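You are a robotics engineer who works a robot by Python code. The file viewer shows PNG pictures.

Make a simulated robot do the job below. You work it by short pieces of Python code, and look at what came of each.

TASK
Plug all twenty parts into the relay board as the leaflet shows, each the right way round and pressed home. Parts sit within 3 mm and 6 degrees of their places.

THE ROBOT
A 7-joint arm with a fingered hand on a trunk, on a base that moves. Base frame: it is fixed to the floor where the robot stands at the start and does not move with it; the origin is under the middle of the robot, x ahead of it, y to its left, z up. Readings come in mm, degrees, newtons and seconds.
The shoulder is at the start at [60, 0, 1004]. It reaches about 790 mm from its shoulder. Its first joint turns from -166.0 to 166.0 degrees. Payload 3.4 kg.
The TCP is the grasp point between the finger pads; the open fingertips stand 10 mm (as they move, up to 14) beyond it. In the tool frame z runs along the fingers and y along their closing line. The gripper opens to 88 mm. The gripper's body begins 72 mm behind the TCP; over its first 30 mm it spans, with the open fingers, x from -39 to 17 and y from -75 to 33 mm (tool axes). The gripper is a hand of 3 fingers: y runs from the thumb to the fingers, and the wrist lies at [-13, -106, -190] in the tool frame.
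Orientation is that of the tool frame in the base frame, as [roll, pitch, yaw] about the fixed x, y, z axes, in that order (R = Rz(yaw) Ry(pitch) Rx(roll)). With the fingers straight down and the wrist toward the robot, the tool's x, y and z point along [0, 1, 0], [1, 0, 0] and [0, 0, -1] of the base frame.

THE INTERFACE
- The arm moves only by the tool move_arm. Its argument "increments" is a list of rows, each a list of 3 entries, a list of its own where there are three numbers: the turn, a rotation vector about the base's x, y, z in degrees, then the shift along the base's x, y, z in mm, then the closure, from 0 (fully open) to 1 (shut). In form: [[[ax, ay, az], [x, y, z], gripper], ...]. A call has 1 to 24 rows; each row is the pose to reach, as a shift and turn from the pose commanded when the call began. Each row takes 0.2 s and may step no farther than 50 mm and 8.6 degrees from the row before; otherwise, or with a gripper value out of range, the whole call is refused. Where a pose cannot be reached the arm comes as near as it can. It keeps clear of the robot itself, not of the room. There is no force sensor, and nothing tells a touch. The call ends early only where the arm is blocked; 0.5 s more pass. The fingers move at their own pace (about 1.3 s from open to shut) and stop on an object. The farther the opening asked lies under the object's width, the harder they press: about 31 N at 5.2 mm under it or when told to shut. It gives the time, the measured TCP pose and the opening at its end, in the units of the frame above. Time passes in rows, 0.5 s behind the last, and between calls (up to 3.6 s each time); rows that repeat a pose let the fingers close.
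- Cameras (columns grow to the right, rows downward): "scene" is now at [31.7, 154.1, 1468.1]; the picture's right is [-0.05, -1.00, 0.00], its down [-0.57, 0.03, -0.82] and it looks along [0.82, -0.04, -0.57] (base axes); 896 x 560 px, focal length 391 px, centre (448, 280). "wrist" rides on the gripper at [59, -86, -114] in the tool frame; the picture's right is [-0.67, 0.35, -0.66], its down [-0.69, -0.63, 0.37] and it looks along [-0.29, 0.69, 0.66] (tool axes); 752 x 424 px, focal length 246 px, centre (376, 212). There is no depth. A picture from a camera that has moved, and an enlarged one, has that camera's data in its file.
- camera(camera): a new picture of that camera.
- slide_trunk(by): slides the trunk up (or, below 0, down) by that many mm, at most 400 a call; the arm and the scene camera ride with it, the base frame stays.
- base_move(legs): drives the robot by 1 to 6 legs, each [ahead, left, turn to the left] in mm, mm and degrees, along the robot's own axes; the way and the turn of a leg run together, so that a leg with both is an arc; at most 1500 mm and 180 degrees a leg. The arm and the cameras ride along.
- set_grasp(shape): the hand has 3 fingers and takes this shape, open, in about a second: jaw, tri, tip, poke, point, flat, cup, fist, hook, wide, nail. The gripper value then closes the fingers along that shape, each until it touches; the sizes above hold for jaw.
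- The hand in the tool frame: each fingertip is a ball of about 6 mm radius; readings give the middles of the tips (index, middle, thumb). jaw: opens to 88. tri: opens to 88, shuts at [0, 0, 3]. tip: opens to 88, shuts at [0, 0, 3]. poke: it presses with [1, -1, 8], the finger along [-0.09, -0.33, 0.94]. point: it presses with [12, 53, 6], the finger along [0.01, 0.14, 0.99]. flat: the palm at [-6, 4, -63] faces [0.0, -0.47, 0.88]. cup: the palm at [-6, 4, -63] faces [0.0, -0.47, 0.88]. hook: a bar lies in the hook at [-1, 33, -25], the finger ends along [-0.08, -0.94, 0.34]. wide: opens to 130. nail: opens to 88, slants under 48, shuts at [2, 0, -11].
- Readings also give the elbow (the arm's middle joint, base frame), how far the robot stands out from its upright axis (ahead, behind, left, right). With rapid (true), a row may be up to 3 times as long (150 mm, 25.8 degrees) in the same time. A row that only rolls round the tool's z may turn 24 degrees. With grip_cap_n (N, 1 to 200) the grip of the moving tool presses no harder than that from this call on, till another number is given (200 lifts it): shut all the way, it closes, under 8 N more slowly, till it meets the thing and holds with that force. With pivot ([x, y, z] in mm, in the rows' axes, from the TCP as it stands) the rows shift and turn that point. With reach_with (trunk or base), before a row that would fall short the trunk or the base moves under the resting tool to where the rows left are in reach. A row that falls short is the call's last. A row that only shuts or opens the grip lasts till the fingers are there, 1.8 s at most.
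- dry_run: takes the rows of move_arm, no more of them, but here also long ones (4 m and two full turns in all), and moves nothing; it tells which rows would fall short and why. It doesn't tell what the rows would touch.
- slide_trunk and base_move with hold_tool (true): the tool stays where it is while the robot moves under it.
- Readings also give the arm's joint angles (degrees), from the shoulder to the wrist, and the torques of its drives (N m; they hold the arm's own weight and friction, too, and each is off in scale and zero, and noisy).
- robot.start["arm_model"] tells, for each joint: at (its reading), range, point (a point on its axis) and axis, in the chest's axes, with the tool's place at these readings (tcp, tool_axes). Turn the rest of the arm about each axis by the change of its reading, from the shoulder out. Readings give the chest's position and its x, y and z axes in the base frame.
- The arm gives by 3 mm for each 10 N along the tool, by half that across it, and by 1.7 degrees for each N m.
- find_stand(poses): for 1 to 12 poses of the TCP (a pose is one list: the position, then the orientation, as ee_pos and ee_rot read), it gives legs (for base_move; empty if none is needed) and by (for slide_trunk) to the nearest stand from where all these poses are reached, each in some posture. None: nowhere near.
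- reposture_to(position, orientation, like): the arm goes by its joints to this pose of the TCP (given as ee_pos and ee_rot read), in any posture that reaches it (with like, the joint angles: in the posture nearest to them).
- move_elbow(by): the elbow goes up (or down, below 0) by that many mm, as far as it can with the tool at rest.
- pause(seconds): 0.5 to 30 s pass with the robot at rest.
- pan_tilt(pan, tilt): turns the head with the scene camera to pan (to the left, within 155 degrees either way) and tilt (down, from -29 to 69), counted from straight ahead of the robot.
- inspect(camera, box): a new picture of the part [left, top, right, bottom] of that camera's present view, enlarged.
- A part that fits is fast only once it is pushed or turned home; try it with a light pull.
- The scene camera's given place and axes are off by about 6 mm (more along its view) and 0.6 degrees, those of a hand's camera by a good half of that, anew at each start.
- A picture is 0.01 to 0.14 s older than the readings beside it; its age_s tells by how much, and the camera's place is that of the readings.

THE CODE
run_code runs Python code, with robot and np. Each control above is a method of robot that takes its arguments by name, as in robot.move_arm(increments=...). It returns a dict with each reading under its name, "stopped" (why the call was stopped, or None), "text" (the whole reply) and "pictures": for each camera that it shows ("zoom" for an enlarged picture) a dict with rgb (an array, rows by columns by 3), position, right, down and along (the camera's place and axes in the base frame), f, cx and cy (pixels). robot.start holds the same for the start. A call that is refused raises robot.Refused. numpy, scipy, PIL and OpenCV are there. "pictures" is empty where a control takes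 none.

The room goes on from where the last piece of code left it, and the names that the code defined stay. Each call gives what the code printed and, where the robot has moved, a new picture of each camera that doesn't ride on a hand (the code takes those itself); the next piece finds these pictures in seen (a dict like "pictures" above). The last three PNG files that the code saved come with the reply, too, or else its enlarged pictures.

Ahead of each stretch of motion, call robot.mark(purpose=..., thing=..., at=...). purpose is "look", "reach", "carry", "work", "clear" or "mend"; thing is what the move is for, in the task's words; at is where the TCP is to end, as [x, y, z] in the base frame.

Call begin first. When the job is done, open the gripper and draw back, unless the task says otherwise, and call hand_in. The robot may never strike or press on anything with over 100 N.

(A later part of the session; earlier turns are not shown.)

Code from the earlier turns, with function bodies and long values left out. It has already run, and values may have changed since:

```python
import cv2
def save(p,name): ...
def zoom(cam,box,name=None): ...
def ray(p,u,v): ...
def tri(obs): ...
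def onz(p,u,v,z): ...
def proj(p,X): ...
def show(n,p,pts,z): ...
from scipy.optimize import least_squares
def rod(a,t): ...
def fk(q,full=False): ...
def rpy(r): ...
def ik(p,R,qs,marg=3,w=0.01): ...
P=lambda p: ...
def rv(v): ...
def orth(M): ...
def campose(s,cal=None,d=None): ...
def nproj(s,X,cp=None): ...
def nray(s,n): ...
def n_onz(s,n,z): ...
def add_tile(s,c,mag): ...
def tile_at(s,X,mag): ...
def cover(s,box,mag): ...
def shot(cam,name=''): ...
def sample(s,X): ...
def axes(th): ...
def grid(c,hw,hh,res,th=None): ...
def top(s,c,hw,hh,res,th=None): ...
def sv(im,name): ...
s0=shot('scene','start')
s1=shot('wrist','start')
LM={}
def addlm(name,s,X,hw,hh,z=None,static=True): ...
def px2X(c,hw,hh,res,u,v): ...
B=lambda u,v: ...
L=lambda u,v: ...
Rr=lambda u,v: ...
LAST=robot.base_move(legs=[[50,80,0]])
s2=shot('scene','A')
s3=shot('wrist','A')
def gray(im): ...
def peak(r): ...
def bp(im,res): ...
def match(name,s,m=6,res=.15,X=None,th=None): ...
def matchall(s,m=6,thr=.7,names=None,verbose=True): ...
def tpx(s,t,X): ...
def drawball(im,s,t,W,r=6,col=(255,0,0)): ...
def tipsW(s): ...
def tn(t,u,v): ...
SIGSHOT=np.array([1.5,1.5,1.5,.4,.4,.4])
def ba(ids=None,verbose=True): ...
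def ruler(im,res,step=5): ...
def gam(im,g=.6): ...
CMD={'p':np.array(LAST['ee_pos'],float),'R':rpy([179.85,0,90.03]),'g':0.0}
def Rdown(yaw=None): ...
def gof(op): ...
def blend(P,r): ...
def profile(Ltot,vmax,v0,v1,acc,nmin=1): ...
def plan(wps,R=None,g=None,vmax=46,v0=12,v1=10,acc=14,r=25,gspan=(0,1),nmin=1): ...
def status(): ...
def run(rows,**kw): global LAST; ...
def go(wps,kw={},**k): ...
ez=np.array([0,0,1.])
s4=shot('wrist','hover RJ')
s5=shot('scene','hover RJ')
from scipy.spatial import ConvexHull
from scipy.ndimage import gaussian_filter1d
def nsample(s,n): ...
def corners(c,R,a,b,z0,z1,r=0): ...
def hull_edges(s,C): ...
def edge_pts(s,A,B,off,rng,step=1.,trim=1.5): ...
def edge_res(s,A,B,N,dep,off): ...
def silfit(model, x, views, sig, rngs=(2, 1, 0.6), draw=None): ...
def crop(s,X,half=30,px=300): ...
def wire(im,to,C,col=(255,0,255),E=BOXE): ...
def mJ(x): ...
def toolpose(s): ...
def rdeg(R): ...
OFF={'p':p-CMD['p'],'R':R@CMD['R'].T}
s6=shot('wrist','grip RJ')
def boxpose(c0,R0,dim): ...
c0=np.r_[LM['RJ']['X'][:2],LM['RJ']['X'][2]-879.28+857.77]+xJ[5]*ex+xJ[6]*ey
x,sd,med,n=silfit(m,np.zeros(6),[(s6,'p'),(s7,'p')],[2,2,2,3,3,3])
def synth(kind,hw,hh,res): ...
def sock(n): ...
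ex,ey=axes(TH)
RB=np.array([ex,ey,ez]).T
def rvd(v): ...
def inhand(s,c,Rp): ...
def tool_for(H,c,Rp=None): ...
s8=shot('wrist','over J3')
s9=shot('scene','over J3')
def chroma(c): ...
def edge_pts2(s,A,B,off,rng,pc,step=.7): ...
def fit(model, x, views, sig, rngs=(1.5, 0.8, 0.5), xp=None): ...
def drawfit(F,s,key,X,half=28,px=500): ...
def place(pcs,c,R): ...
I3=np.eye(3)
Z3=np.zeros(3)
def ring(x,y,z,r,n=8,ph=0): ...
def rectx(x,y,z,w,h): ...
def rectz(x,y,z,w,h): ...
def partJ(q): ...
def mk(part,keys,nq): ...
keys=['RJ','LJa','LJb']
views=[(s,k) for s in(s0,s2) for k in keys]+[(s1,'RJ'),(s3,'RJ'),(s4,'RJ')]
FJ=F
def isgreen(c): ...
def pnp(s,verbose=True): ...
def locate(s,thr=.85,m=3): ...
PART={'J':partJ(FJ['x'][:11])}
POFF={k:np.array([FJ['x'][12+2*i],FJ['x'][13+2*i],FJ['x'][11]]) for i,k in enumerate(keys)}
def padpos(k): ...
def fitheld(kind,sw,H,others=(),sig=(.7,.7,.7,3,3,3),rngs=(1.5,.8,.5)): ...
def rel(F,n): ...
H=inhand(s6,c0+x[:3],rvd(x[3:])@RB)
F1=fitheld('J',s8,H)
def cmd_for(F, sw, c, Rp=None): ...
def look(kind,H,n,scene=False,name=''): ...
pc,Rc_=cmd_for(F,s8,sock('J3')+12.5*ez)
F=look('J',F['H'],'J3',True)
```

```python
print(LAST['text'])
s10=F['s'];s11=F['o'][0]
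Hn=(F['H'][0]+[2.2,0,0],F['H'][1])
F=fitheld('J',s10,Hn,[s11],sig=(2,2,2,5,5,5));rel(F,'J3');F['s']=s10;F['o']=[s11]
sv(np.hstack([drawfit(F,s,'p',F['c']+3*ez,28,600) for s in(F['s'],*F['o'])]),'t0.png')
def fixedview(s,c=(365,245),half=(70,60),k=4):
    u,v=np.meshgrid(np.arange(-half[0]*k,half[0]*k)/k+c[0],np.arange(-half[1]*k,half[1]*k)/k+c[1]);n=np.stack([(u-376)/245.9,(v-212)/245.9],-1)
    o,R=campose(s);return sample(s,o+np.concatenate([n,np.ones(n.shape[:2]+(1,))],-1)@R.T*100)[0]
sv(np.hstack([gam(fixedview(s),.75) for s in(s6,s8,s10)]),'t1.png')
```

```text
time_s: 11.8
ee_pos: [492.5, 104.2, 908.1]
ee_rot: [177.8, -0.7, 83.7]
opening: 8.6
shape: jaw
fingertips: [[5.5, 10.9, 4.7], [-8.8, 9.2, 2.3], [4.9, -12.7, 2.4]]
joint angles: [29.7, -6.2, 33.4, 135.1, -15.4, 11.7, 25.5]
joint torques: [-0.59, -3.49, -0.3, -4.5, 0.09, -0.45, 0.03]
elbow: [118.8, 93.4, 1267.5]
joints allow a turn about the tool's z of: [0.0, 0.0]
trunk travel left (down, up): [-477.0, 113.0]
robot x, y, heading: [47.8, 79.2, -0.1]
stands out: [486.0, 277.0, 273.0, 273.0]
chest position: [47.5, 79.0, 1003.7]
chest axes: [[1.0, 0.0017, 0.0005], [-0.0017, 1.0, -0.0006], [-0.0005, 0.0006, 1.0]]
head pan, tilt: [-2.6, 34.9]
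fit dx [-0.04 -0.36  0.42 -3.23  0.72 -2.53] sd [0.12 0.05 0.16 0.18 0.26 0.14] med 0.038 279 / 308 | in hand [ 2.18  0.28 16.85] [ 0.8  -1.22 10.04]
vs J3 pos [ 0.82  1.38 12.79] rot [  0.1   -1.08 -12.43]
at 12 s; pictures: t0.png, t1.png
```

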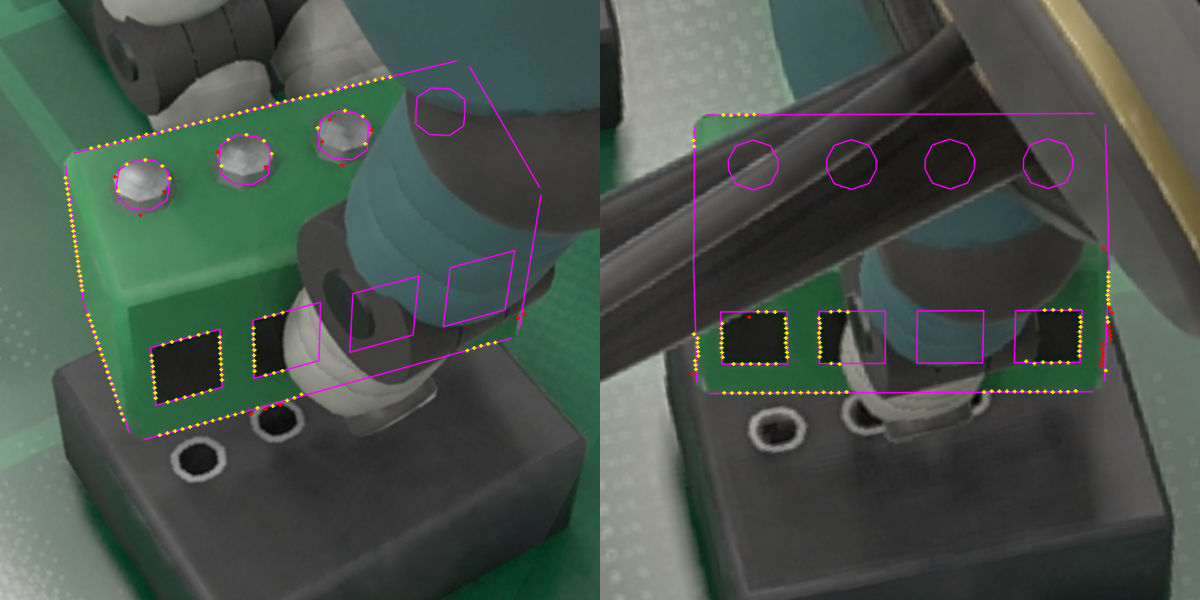

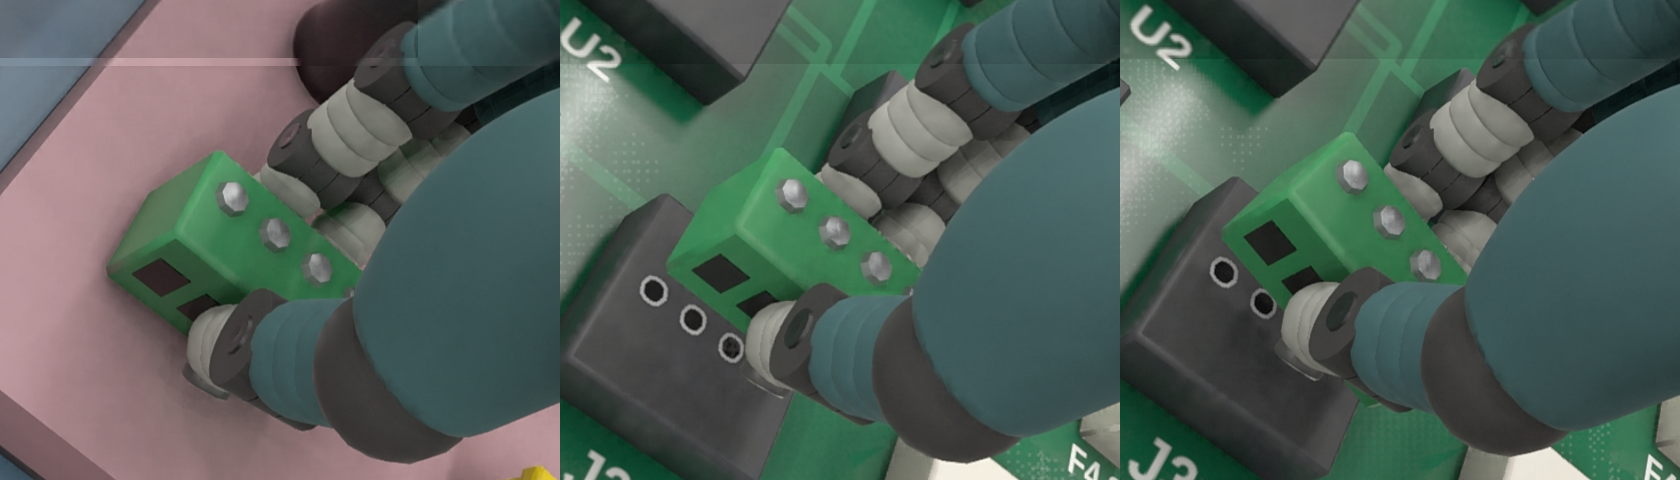

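```python
robot.mark(purpose='mend',thing='grip on the terminal block',at=CMD['p'].tolist())
run([[[0,0,0],[0,0,0],1.0]]*3,grip_cap_n=12);print(LAST['fingertips'])
s=shot('wrist');tile_at(s,s['ee']-[0,0,8]+5*ey,4)
sv(np.hstack([gam(fixedview(q),.75) for q in(s10,s)]),'t1.png')
```

```text
t 13.1 ee [492.5, 104.1, 908.0] [177.8, -0.7, 83.7] err [1.44 0.69 0.68] [ 0.12  0.27 -0.  ] open 10.1 q [30, -6, 33, 135, -15, 12, 26] stop None
[[5.5, 10.9, 4.7], [-9.8, 11.8, 3.6], [-0.3, -13.7, 2.6]]
at 13 s; pictures: scene, t1.png
```

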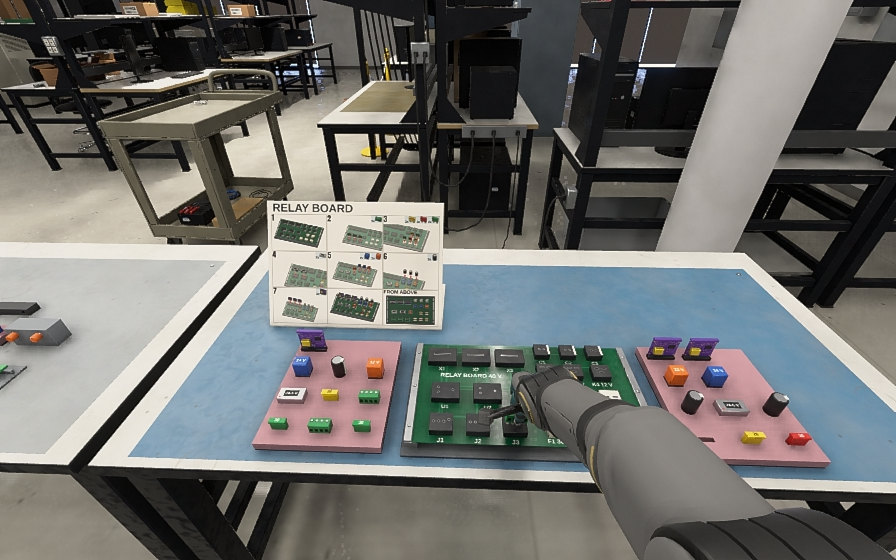

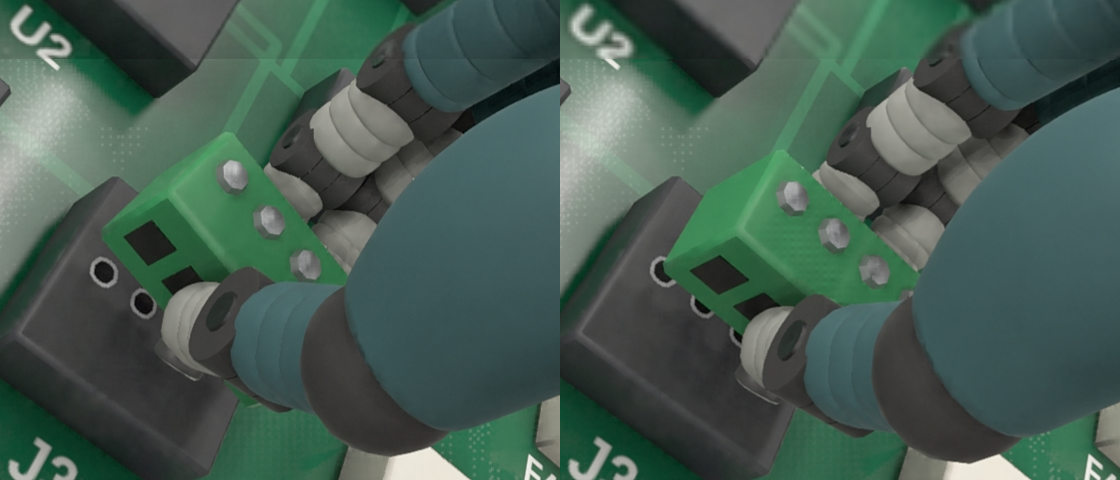

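```python
F=look('J',F1['H'],'J3',True)
sv(np.hstack([drawfit(F,s,'p',F['c']+3*ez,28,500) for s in(F['s'],*F['o'])]),'t0.png')
```

```text
pnp 13 wrist 26 [ 0.41 -1.65  0.15  0.3   0.11  0.06] med 0.02 max 0.15
pnp 14 scene 24 [ 0.02 -0.1  -0.04  0.   -0.02 -0.02] med 0.02 max 0.12
fit dx [-0.34  0.03 -0.34  1.84  0.05  0.13] sd [0.11 0.05 0.15 0.2  0.25 0.14] med 0.033 267 / 285 | in hand [ 0.52 -0.33 16.91] [-1.11 -2.28 -2.35]
vs J3 pos [ 0.09 -0.29 12.62] rot [ 1.76 -0.12  0.03]
at 13 s; pictures: t0.png
```

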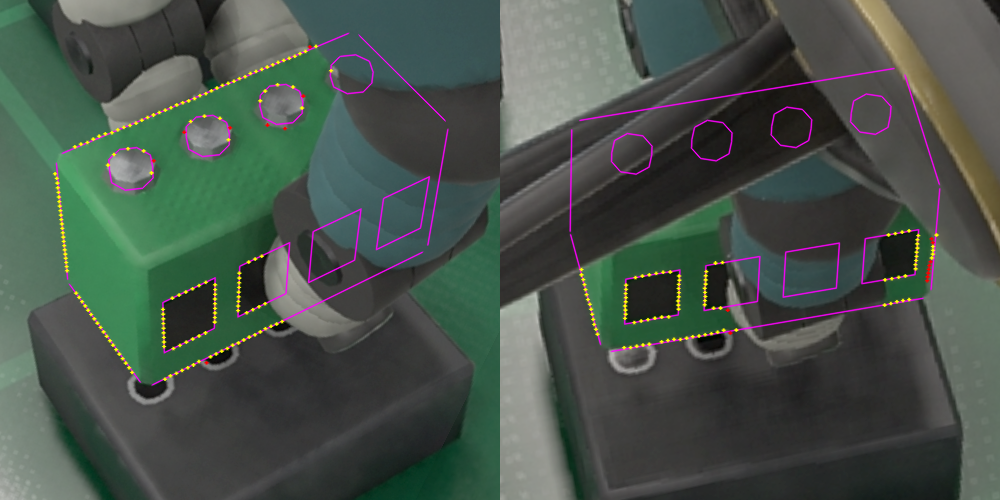

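```python
def rows_to(poses,g=None):
    return [[rdeg(R@CMD['R'].T).round(3).tolist(),(p-CMD['p']).round(2).tolist(),CMD['g'] if g is None else g] for p,R in poses]
robot.mark(purpose='work',thing='terminal block into J3',at=cmd_for(F,F['s'],sock('J3'))[0].tolist())
run(rows_to([cmd_for(F,F['s'],sock('J3')+h*ez) for h in(12,10.5,8.5,6.5,4.5)]));print(LAST['fingertips'],LAST['joint torques'])
F=look('J',F['H'],'J3',True)
sv(np.hstack([drawfit(F,s,'p',F['c']+3*ez,28,500) for s in(F['s'],*F['o'])]),'t0.png')
```

```text
t 14.7 ee [493.2, 105.3, 900.4] [177.5, 1.0, 83.8] err [2.14 1.08 1.18] [ 0.14 -0.09  0.13] open 11.6 q [36, -5, 41, 135, -28, 11, 38] stop None
[[4.2, 10.2, 3.4], [-9.8, 11.8, 3.6], [-0.3, -13.7, 2.6]] [-0.09, -2.55, 0.57, -2.53, -0.01, 0.08, 0.1]
pnp 15 wrist 25 [-1.01  0.63 -0.14  0.03 -0.32  1.13] med 0.02 max 0.1
pnp 16 scene 24 [ 0.07 -0.15 -0.04 -0.01 -0.02 -0.04] med 0.02 max 0.12
fit dx [-0.34 -0.53  0.66  0.09 -0.59  0.02] sd [0.11 0.05 0.14 0.21 0.25 0.15] med 0.03 244 / 253 | in hand [-0.   -0.48 16.25] [-1.21 -1.69 -2.37]
vs J3 pos [-0.19  0.28  6.38] rot [ 0.15 -0.87  0.1 ]
at 15 s; pictures: scene, t0.png
```

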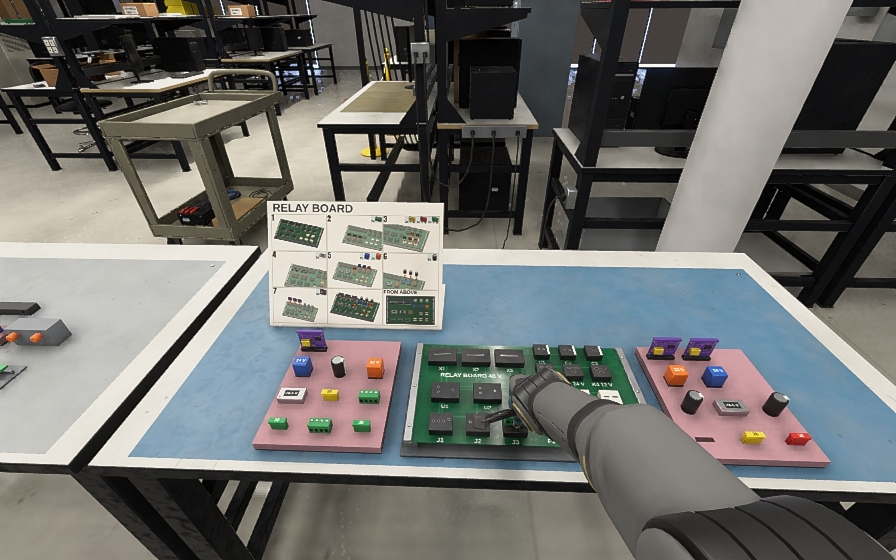

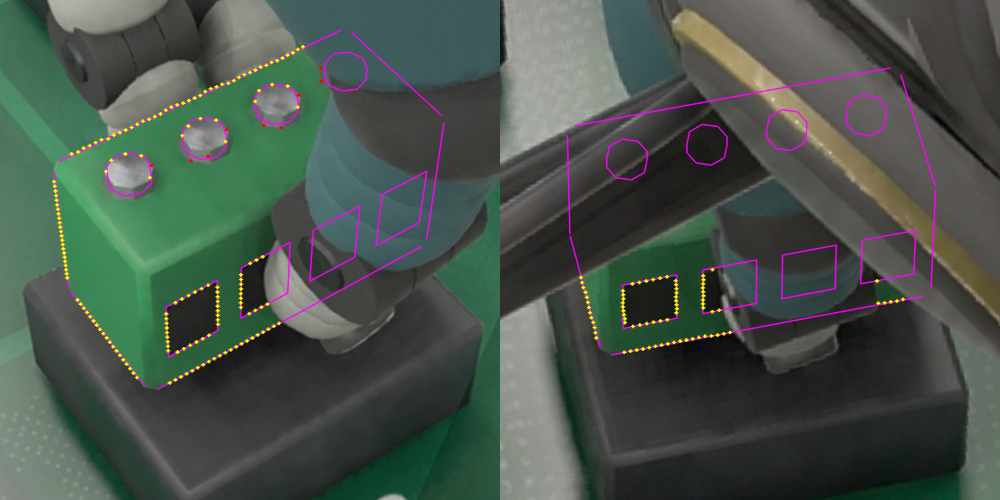

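```python
p0=CMD['p'].copy()
run(rows_to([(p0-h*ez,CMD['R']) for h in(1.5,3,4.5)]));print(LAST['fingertips'],LAST['joint torques'])
F=look('J',F['H'],'J3',True)
sv(np.hstack([drawfit(F,s,'p',F['c']+3*ez,28,500) for s in(F['s'],*F['o'])]),'t0.png')
```

```text
t 15.7 ee [492.8, 104.8, 897.8] [177.4, 1.1, 83.9] err [1.74 0.58 3.08] [ 0.03 -0.18  0.23] open 12.2 q [38, -5, 43, 136, -31, 11, 41] stop None
[[4.6, 10.3, 3.0], [-9.0, 11.7, 3.0], [-0.2, -15.3, 2.4]] [-0.14, -0.2, 0.49, -1.15, 0.02, 0.35, 0.07]
pnp 17 wrist 24 [-1.76 -1.35 -1.46  0.49  0.7  -0.14] med 0.02 max 0.08
pnp 18 scene 24 [-0.04 -0.13 -0.07  0.   -0.   -0.  ] med 0.02 max 0.09
fit dx [-0.17 -0.07  0.59  0.05  0.34 -0.09] sd [0.11 0.05 0.14 0.21 0.26 0.16] med 0.025 238 / 248 | in hand [-0.08 -0.7  15.65] [-1.26 -2.03 -2.28]
vs J3 pos [-0.1   0.21  4.79] rot [ 0.13 -0.67  0.1 ]
at 16 s; pictures: scene, t0.png
```

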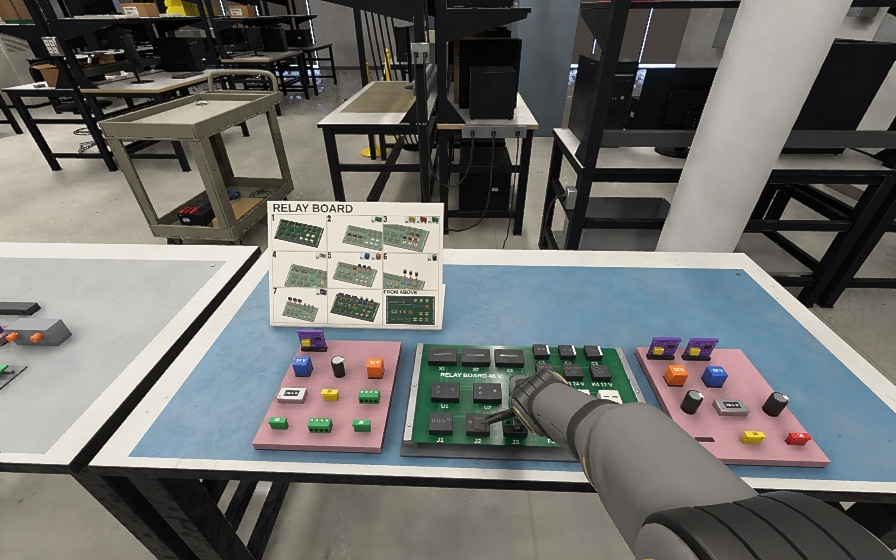

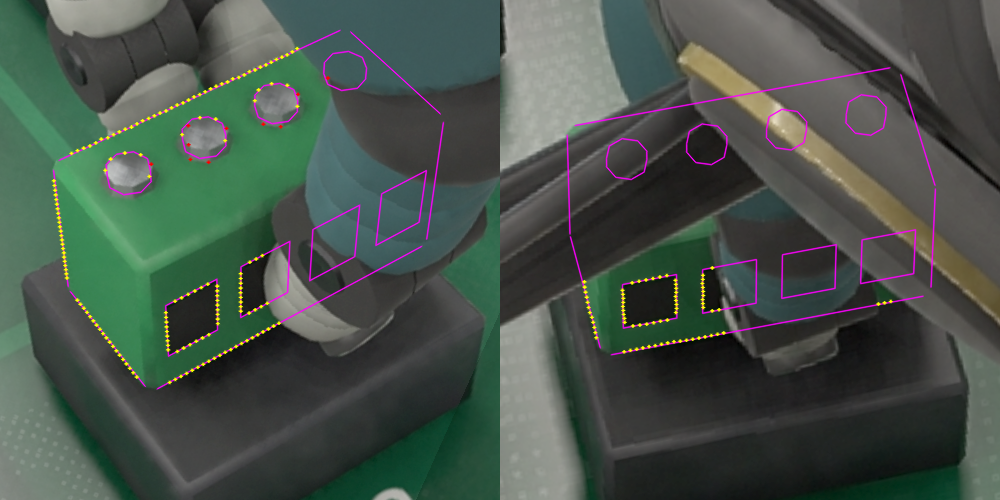

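```python
p0=CMD['p'].copy()
run(rows_to([(p0-h*ez,CMD['R']) for h in(0.5,2,4,6,8)]),grip_cap_n=28);print(LAST['fingertips'],LAST['joint torques'])
F=look('J',F['H'],'J3',True)
sv(np.hstack([drawfit(F,s,'p',F['c']+3*ez,28,500) for s in(F['s'],*F['o'])]),'t0.png')
```

```text
t 17.5 ee [492.2, 105.0, 892.3] [177.3, 1.1, 83.9] err [1.14 0.78 5.58] [ 0.02 -0.28  0.23] open 10.1 q [41, -3, 47, 136, -40, 10, 50] stop None
[[5.1, 9.6, 3.1], [-9.6, 10.3, 3.2], [-0.5, -13.8, 1.7]] [-0.1, 2.39, 0.62, 2.44, 0.06, 0.8, -0.02]
pnp 19 wrist 22 [-1.29  0.01 -1.52 -0.4   0.42  0.43] med 0.03 max 0.11
pnp 20 scene 25 [ 0.14 -0.09 -0.02  0.    0.01 -0.01] med 0.02 max 0.04
fit dx [ 0.42 -0.44  1.2   0.2   1.11  0.06] sd [0.1  0.05 0.13 0.21 0.26 0.16] med 0.026 238 / 250 | in hand [-0.49 -0.44 14.46] [-1.44 -3.15 -2.34]
vs J3 pos [ 0.07  0.13 -0.6 ] rot [0.38 0.37 0.13]
at 17 s; pictures: scene, t0.png
```

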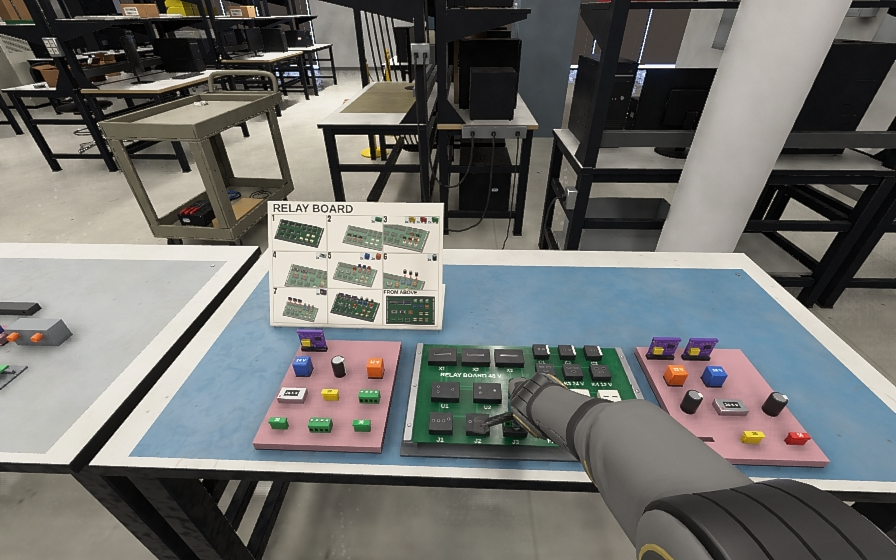

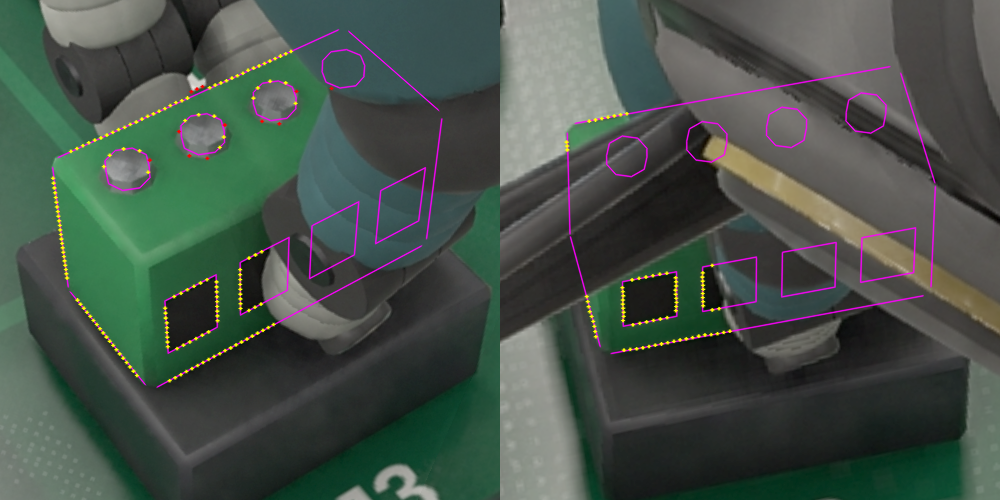

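```python
p0=CMD['p'].copy()
robot.mark(purpose='work',thing='light pull on the terminal block in J3',at=(p0+9*ez).tolist())
run(rows_to([(p0+h*ez,CMD['R']) for h in(3,6,8.5)]));print(LAST['fingertips'],LAST['joint torques'])
F=look('J',(F['H'][0]+[0,0,1.2],F['H'][1]),'J3',False)
```

```text
t 18.5 ee [493.4, 105.5, 892.8] [177.7, 1.1, 83.8] err [ 2.34  1.28 -2.42] [0.06 0.12 0.12] open 9.6 q [38, -4, 43, 136, -32, 10, 42] stop None
[[5.4, 10.4, 4.5], [-10.5, 11.6, 2.5], [0.5, -13.0, 1.9]] [0.84, -5.43, -1.67, -5.03, -0.18, -0.16, -0.07]
pnp 21 wrist 24 [-0.86  0.32 -1.09 -0.05  0.69  0.22] med 0.03 max 0.08
fit dx [ 0.35  0.6  -0.75 -0.07 -0.46 -0.1 ] sd [0.18 0.09 0.22 0.25 0.33 0.21] med 0.019 166 / 175 | in hand [ 0.12 -0.05 16.42] [-1.38 -2.69 -2.24]
vs J3 pos [ 0.04  0.14 -0.56] rot [0.36 0.32 0.06]
at 19 s; pictures: scene, 168_zoom.png, 169_zoom.png, 170_zoom.png
```

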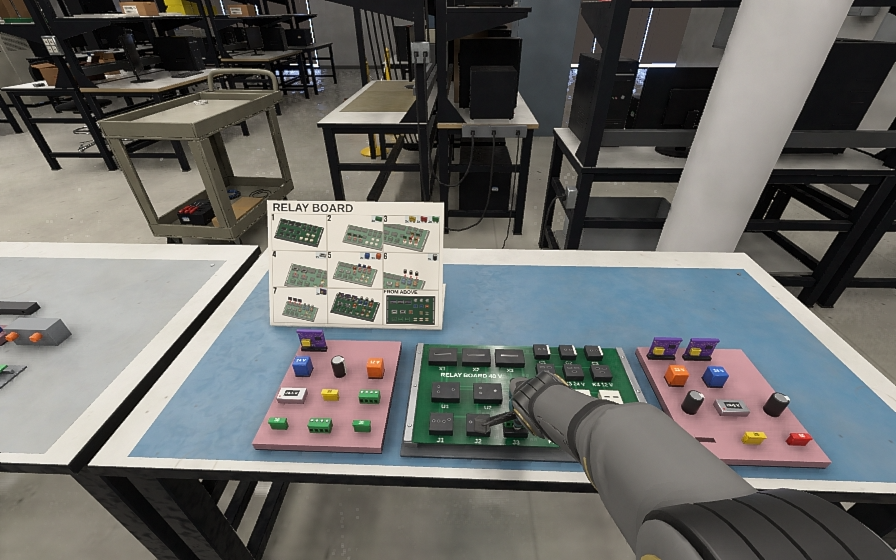

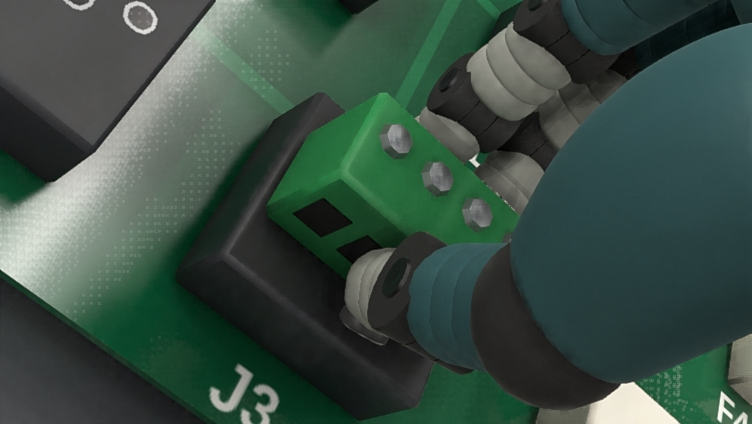

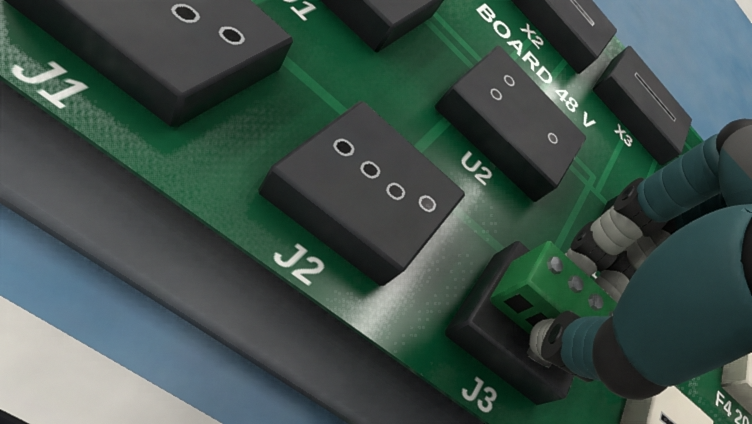

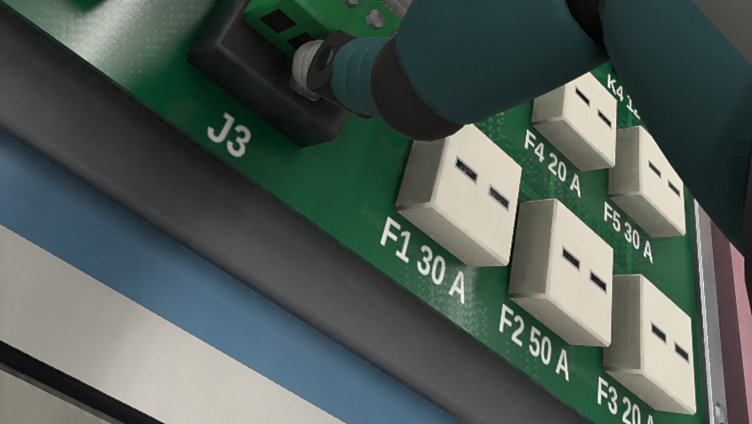

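```python
def chain(*segs):
    # segs: functions giving rows from the (virtual) commanded pose; joined into one call
    keep=dict(CMD);rows=[]
    for f in segs:
        r=f()
        for a,b,g in r:
            p=CMD['p']+np.array(b);R=rvd(a)@CMD['R']
            rows.append([rdeg(R@keep['R'].T).round(3).tolist(),(p-keep['p']).round(2).tolist(),g])
        CMD.update(p=p,R=R,g=g)
    CMD.update(keep);return rows
def grip(g): return lambda:[[[0,0,0],[0,0,0],float(g)]]
def check(rows):
    r=robot.dry_run(increments=rows)['text']
    if 'every row is in reach' not in r: print(r);raise Exception('not in reach')
def setoff(s):
    p,R=toolpose(s);OFF['p']=p-CMD['p'];OFF['R']=R@CMD['R'].T
LM['J3']['until']=s5['id']
OFF={'p':np.array([.8,.5,.5]),'R':rvd([.1,.1,.05])}
def leave_rows(tg,op_rel,op_next,zs,R=None,up=0,zin=22):
    R=OFF['R'].T@(Rdown() if R is None else R);tg=tg-OFF['p'];segs=[]
    if up: segs.append(lambda:rows_to([(CMD['p']+up*.55*ez,CMD['R']),(CMD['p']+up*ez,CMD['R'])]))
    segs.append(grip(gof(op_rel)))
    segs.append(lambda:plan([np.r_[CMD['p'][:2],zs],np.r_[tg[:2],zs],tg],R=R,g=gof(op_next),v0=10,v1=6,acc=12,r=zin,gspan=(.2,.7)))
    return chain(*segs)
tg=padpos('LJb')+(17+22)*ez
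rows=leave_rows(tg,32,32,932);print(len(rows));check(rows)
robot.mark(purpose='clear',thing='terminal block in J3',at=CMD['p'].tolist())
run(rows[:1])
robot.mark(purpose='reach',thing='terminal block on the left pad',at=tg.tolist())
run(rows[1:])
s=shot('wrist','hover LJb');cover(s,[40,0,440,330],2.6);sH=s
sc=shot('scene','hover LJb');cover(sc,[395,335,830,465],4.5)
matchall(s,m=4,thr=.85);matchall(sc,m=3,thr=.9,verbose=False)
ba([0,1,2,3,4,6,7,8,9,10,11,15,sH['id'],sc['id']])
sv(s['tiles'][0]['rgb'],'t0.png');sv(top(sc,sock('J3')+10*ez,60,40,.2),'t1.png')
print(padpos('LJb'),padpos('LJa'),toolpose(sH)[0])
```

```text
12
t 19.9 ee [492.4, 104.5, 896.2] [177.5, 1.1, 83.7] err [1.34 0.28 0.98] [ 0.04 -0.08  0.03] open 32.8 q [38, -5, 43, 136, -32, 11, 41] stop None
t 23.1 ee [567.2, 370.1, 897.7] [179.9, 0.3, 86.1] err [0.98 0.27 1.34] [-0.21  0.02  0.12] open 32.7 q [-4, 41, 49, 88, -73, 55, 84] stop None
22 wrist 7 tU1:0.90 LJa:0.93 LGb:0.97 LY:0.99 LU:0.99 LB:0.99 LC:0.95
it 9 scene [  1.24 -12.11  -1.88  -0.13  -5.36  -7.48] wrist [-2.64 -3.25  4.64  4.06  1.54 -2.13] sd [0.72 0.64 0.68 0.24 0.32 0.76] 
 levels [878.1  861.87 881.06 879.62 873.04 894.07 897.69] tipres [-0.4  0.4 -0.1 -0.7  0.2 -0.8  0.4  0.5  0.4 -0.2  0.8 -0.2]
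  7 scene grip RJ [ 0.01 -0.07  0.01  0.04  0.02  0.  ] n 35 med 0.01
  8 wrist over J3 [-0.04  0.5  -0.51  0.47 -0.45 -1.46] n 23 med 0.02
  9 scene over J3 [ 0.01 -0.11  0.02  0.06  0.02 -0.  ] n 23 med 0.01
  10 wrist  [ 0.74 -1.44  0.55  0.24  0.24  0.33] n 26 med 0.01
  11 scene  [ 0.01 -0.06 -0.04  0.   -0.    0.02] n 24 med 0.01
  15 wrist  [-0.64  0.8   0.13  0.03 -0.22  1.42] n 25 med 0.02
  22 wrist hover LJb [-1.03 -0.05 -0.74 -0.39  0.16 -0.36] n 7 med 0.01
  23 scene hover LJb [ 0.06 -0.03 -0.04 -0.01 -0.01  0.01] n 15 med 0.01
 bad []
[567.02 370.03 858.09] [507.39 449.24 858.18] [568.13 368.33 897.48]
at 23 s; pictures: scene, t0.png, t1.png
```

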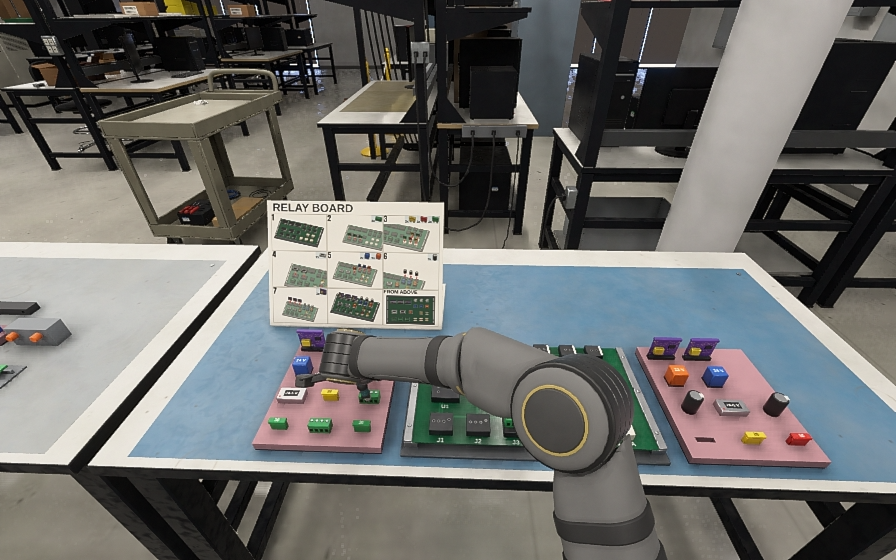

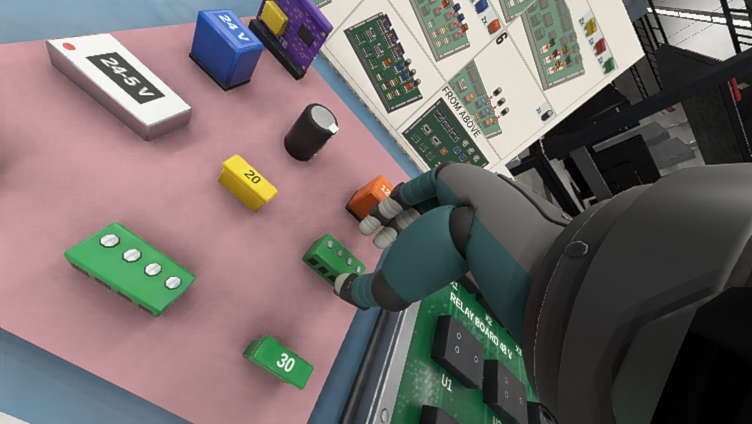

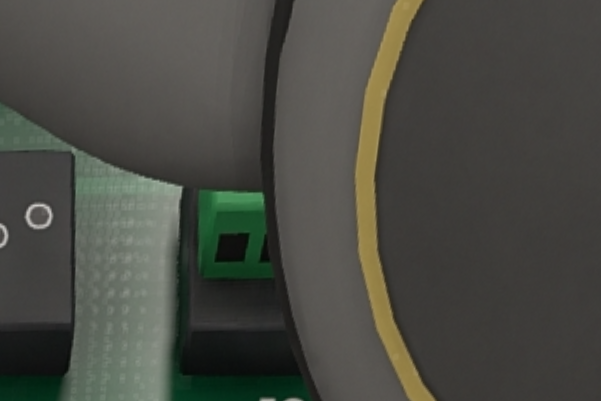

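```python
def pick_rows(tg,R=None):
    R=OFF['R'].T@(Rdown() if R is None else R)
    def f():
        r=plan([tg-OFF['p']],R=R,vmax=16,v0=8,v1=4,acc=5);return r+[r[-1]]
    return chain(f,grip(1.0))
def carry_rows(pt,Rt,zs,off=None):
    off=OFF if off is None else off;tg=pt-off['p']
    return chain(lambda:rows_to([(CMD['p']+h*ez,CMD['R']) for h in(4,11)]),
                 lambda:plan([np.r_[CMD['p'][:2],zs],np.r_[tg[:2],zs],tg],R=off['R'].T@Rt,v0=14,v1=5,acc=11,r=22))
def Hnom(z,x=0,y=0,rot=(0,0,0)): return np.array([x,y,z],float),(Rdown().T@RB)@rvd(rot).T
OFFB={'p':np.array([1.,.6,.4]),'R':rvd([.1,.1,.05])}
setoff(sH);print(OFF['p'],rdeg(OFF['R']))
tg=padpos('LJb')+17*ez
robot.mark(purpose='reach',thing='terminal block on the left pad',at=tg.tolist())
LM['LJb']['until']=sc['id']
run(pick_rows(tg),grip_cap_n=12);print(LAST['fingertips'])
H=Hnom(16.9,rot=(0,-1,-1.5));pt,Rt=tool_for(H,sock('J2')+14*ez)
rows=carry_rows(pt,Rt,930,OFFB);print(len(rows));check(rows)
robot.mark(purpose='carry',thing='terminal block to J2',at=pt.tolist())
run(rows);print(LAST['fingertips'])
F=look('J',H,'J2',True)
def showF(F,name='t0.png',half=28,dz=5): sv(np.hstack([drawfit(F,s,'p',F['c']+dz*ez,half,450) for s in(F['s'],*F['o'])]),name)
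showF(F)
```

```text
[ 1.91 -1.5   1.12] [ 0.04 -0.15  0.17]
t 25.8 ee [566.8, 371.5, 874.1] [-179.7, 0.2, 86.1] err [ 1.7  -0.04  0.13] [-0.14  0.16  0.24] open 13.3 q [-6, 43, 47, 88, -75, 54, 87] stop None
[[5.4, 10.3, 3.6], [-8.9, 11.6, 3.1], [0.0, -15.7, 2.0]]
12
t 29.4 ee [496.5, 167.7, 907.5] [179.1, 0.1, 84.4] err [ 0.14 -1.4  -1.11] [-0.    0.21 -0.08] open 12.1 q [41, -2, 58, 130, -38, 20, 55] stop None
[[5.4, 10.3, 3.6], [-9.5, 10.4, 2.6], [0.0, -15.7, 2.0]]
pnp 24 wrist 11 [-0.73  2.47  0.93  0.98 -0.34 -1.09] med 0.02 max 0.06
pnp 25 scene 16 [ 0.06 -0.06 -0.05  0.03 -0.02 -0.02] med 0.03 max 0.1
fit dx [-1.27 -0.61  0.3  -1.59  0.08  0.06] sd [0.1  0.04 0.13 0.2  0.29 0.15] med 0.048 252 / 268 | in hand [-1.03 -1.26 16.57] [ 1.59 -1.06 -1.57]
vs J2 pos [-1.63 -3.15 13.2 ] rot [-1.65  0.2   0.02]
at 29 s; pictures: scene, t0.png
```

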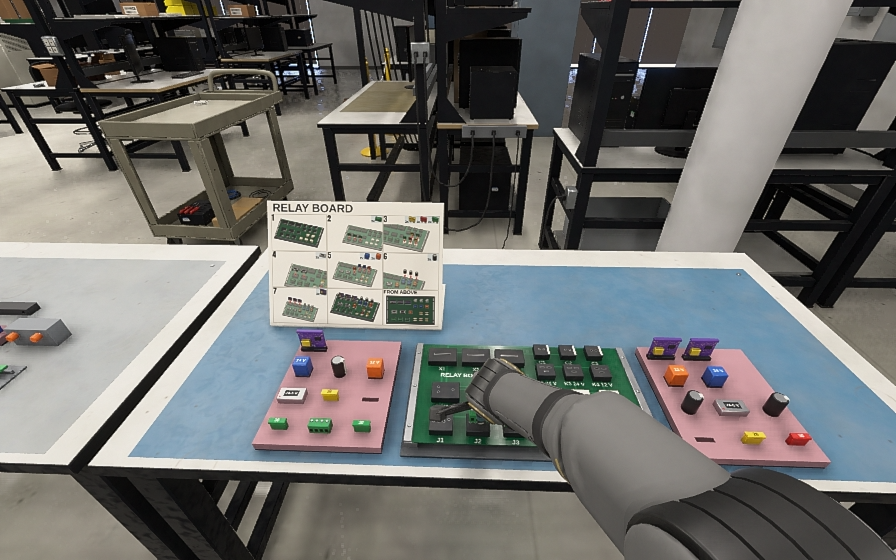

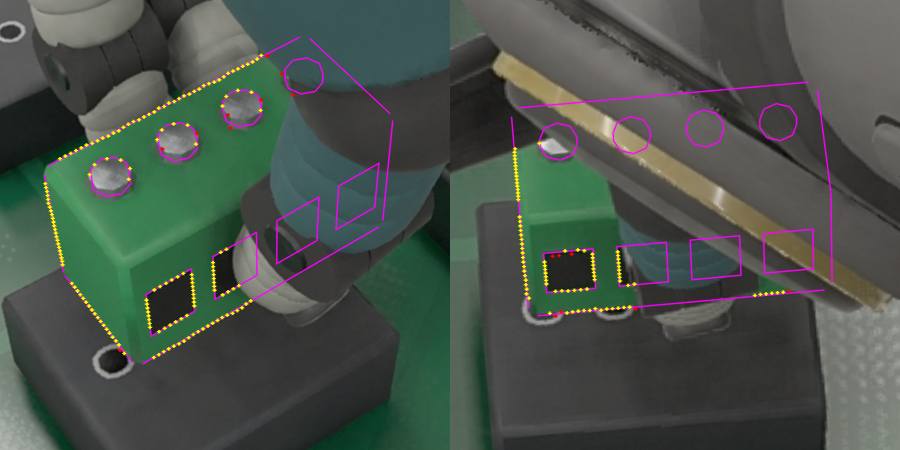

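```python
def align(F,kind,n,h,scene=True):
    pc,Rc_=cmd_for(F,F['s'],sock(n)+h*ez)
    rows=plan([pc],R=Rc_,nmin=2);run(rows)
    return look(kind,F['H'],n,scene)
F=align(F,'J','J2',11);showF(F)
```

```text
t 30.3 ee [498.7, 171.8, 906.2] [178.8, -1.5, 84.4] err [ 0.59  0.15 -0.23] [-0.07  0.07 -0.06] open 12.1 q [41, -2, 58, 130, -38, 18, 56] stop None
pnp 26 wrist 17 [-0.14  1.28 -1.09  0.26  1.02  0.3 ] med 0.02 max 0.08
pnp 27 scene 15 [ 0.08 -0.02 -0.03  0.02 -0.01 -0.02] med 0.03 max 0.1
fit dx [-0.   -0.02 -0.01 -0.18 -0.01 -0.12] sd [0.09 0.04 0.13 0.18 0.27 0.13] med 0.031 251 / 265 | in hand [-1.09 -1.26 16.58] [ 1.77 -1.04 -1.45]
vs J2 pos [ 0.52  0.26 11.49] rot [-0.23 -0.23 -0.16]
at 30 s; pictures: scene, t0.png
```

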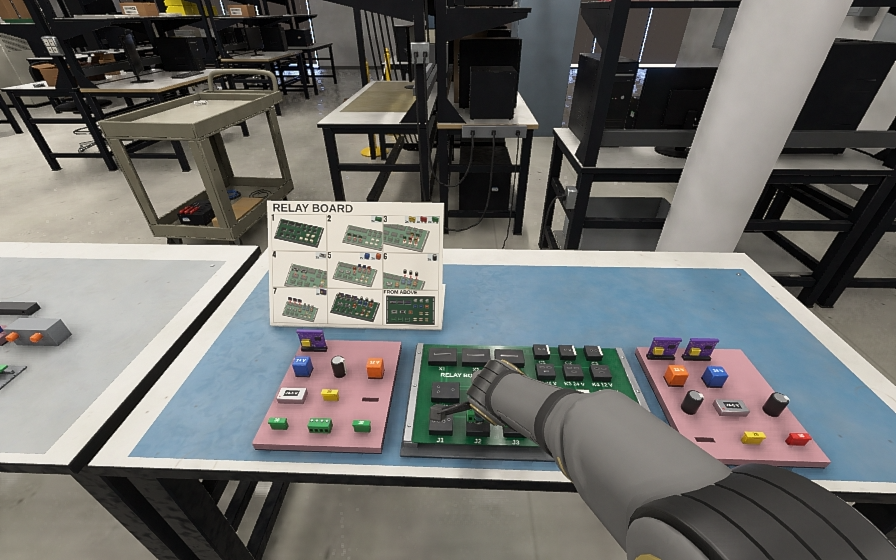

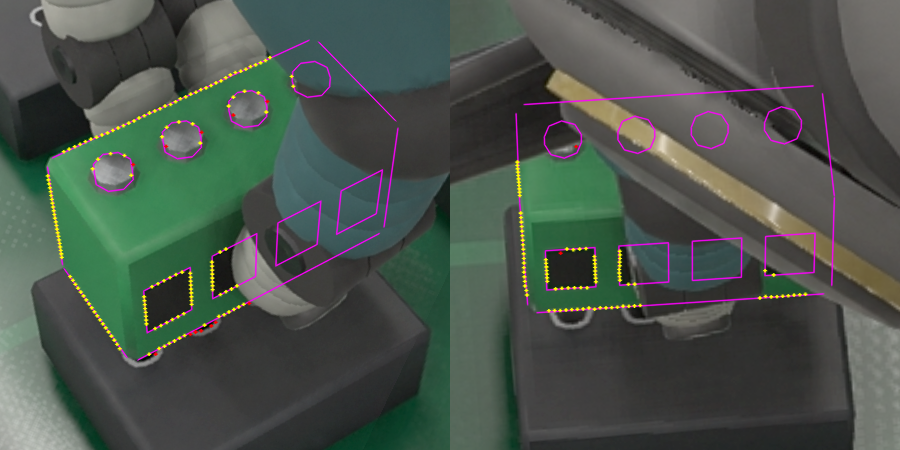

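```python
def start_in(F,kind,n,hs,scene=False):
    robot.mark(purpose='work',thing=f'{NAME[kind]} into {n}',at=cmd_for(F,F['s'],sock(n))[0].tolist())
    run(rows_to([cmd_for(F,F['s'],sock(n)+h*ez) for h in hs]));print(LAST['joint torques'])
    return look(kind,(F['H'][0]-[0,0,.7],F['H'][1]),n,scene)
def press(F,kind,n,d,cap=28,scene=False,step=2.3):
    p0=CMD['p'].copy();k=int(np.ceil(d/step))
    run(rows_to([(p0-h*ez,CMD['R']) for h in np.r_[.4,np.linspace(0,d,k+1)[1:]]]),grip_cap_n=cap);print(LAST['fingertips'],LAST['joint torques'])
    return look(kind,(F['H'][0]-[0,0,1],F['H'][1]),n,scene)
NAME={'J':'terminal block','F':'fuse','U':'converter','K':'relay','C':'capacitor','X':'card'}
def height(F,n): return (F['c']-sock(n))[2]
LM['J2']['until']=s5['id']
F=start_in(F,'J','J2',(10.5,8.5,6,3.5,1))
if height(F,'J2')<5.9:
    F=press(F,'J','J2',9.5)
showF(F)
```

```text
t 31.8 ee [499.6, 170.7, 897.8] [179.0, -1.7, 84.4] err [ 1.97 -0.66  1.86] [-0.09  0.04 -0.21] open 12.1 q [41, 1, 58, 131, -48, 18, 65] stop None
[-0.34, -0.57, 0.29, -2.17, -0.04, -0.03, 0.11]
pnp 28 wrist 16 [ 0.7   0.83 -0.05  0.04  0.47  0.76] med 0.02 max 0.1
fit dx [-0.15  0.31  0.18 -0.98  2.37  0.39] sd [0.18 0.08 0.24 0.24 0.35 0.2 ] med 0.015 160 / 170 | in hand [-1.02 -1.92 15.62] [ 2.78 -3.4  -1.82]
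vs J2 pos [0.33 0.24 4.63] rot [-1.06  2.09  0.16]
t 33.5 ee [499.3, 172.0, 891.8] [178.4, -1.7, 84.4] err [1.67 0.64 5.36] [-0.15 -0.56 -0.23] open 10.3 q [40, 3, 58, 131, -56, 18, 72] stop None
[[5.0, 8.8, 3.2], [-9.0, 9.7, 1.4], [-1.2, -14.7, 2.6]] [-0.75, 1.72, 0.39, 0.87, 0.15, 0.13, 0.01]
pnp 29 wrist 15 [ 0.07 -1.05 -0.94 -0.35 -0.15 -0.53] med 0.01 max 0.05
fit dx [-0.02 -0.84  0.38  1.38 -1.08 -0.04] sd [0.18 0.08 0.24 0.25 0.33 0.2 ] med 0.018 162 / 168 | in hand [-1.57 -1.7  14.27] [ 1.39 -2.33 -1.78]
vs J2 pos [ 0.15  0.07 -0.65] rot [0.3  0.73 0.16]
at 34 s; pictures: scene, t0.png
```

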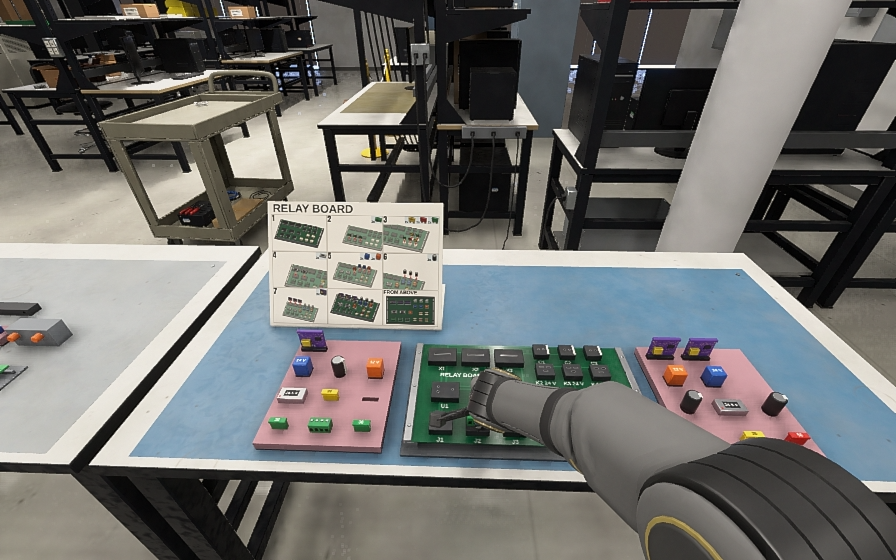

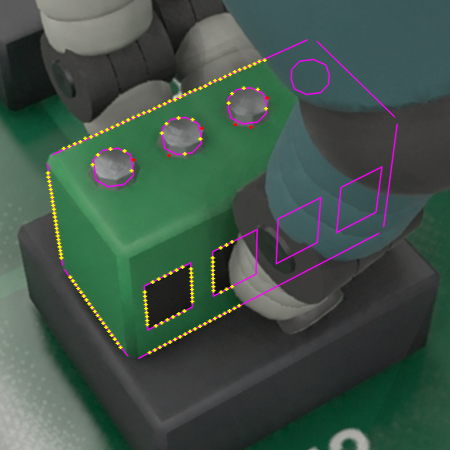

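```python
def leave(n,key,gz,op_rel,op_next,zs=925,up=6.5,R=None,off=(1.2,-.3,.5),dy=0,dx=0):
    OFF['p']=np.array(off,float);OFF['R']=rvd([0,0,.1])
    tg=padpos(key)+gz*ez+dy*ey+dx*ex
    rows=leave_rows(tg,op_rel,op_next,zs,R,up);check(rows)
    k=3 if up else 1
    robot.mark(purpose='clear',thing=f'{NAME[n[0]]} in {n}',at=(CMD['p']+up*ez).tolist())
    keep=dict(CMD);run(rows[:k])
    rest=[[rdeg(rvd(a)@keep['R']@CMD['R'].T).round(3).tolist(),(keep['p']+np.array(b)-CMD['p']).round(2).tolist(),g] for a,b,g in rows[k:]]
    robot.mark(purpose='reach',thing=f'{NAME[KIND[key]]} on the pad',at=tg.tolist())
    run(rest)
    return tg
KIND=dict(LJa='J',LJb='J',RJ='J',LGa='F',LGb='F',LY='F',RY='F',RR='F',LU='U',RU='U',LB='K',LO='K',RB='K',RO='K',LC='C',RCa='C',RCb='C',LX='X',RXa='X',RXb='X')
def atgrasp(key,tg,R=None):
    s=shot('wrist','at '+key);p=toolpose(s)[0];tile_at(s,p-[0,0,8]+5*ey,4);tile_at(s,p-[0,0,10]+60*ey+30*ex,2);tile_at(s,p-[0,0,10]-50*ey-20*ex,2.5)
    LM[key]['until']=s['id']-1
    locate(s)
    H=inhand(s,padpos(key),RB);F=fitheld(KIND[key],s,H,sig=(1,1,.15,.2,.2,1));F['s']=s;F['o']=[]
    p,Rt=toolpose(s);want=F['c']+(tg-padpos(key));print('tool off by',RB.T@(p-want),RB.T@rdeg(Rt@(Rdown() if R is None else R).T))
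    setoff(s);F['want']=want
    return F
tg=leave('J2','LJa',17,32,32)
F=atgrasp('LJa',tg);showF(F)
```

```text
t 35.3 ee [498.9, 172.0, 891.9] [179.1, -1.6, 84.8] err [ 1.27  0.64 -1.04] [-0.18  0.15  0.19] open 33.2 q [41, 2, 58, 131, -51, 18, 68] stop None
t 38.8 ee [507.3, 447.8, 874.6] [-180.0, -0.1, 86.1] err [ 1.11 -1.74 -0.08] [ 0.1  -0.01  0.17] open 33.1 q [-16, 47, 51, 85, -79, 64, 96] stop None
pnp 30 wrist 5 [-0.89  1.39 -0.22  1.19  0.15 -0.08] med 0.04 max 0.23
fit dx [ 0.15  0.26 -0.21  0.03  0.02 -0.17] sd [0.09 0.05 0.12 0.15 0.16 0.15] med 0.031 221 / 229 | in hand [ 2.33 -0.13 16.94] [ 0.09 -0.03  0.25]
tool off by [ 0.13 -2.36 -0.06] [ 0.11 -0.02  0.08]
at 39 s; pictures: scene, t0.png
```

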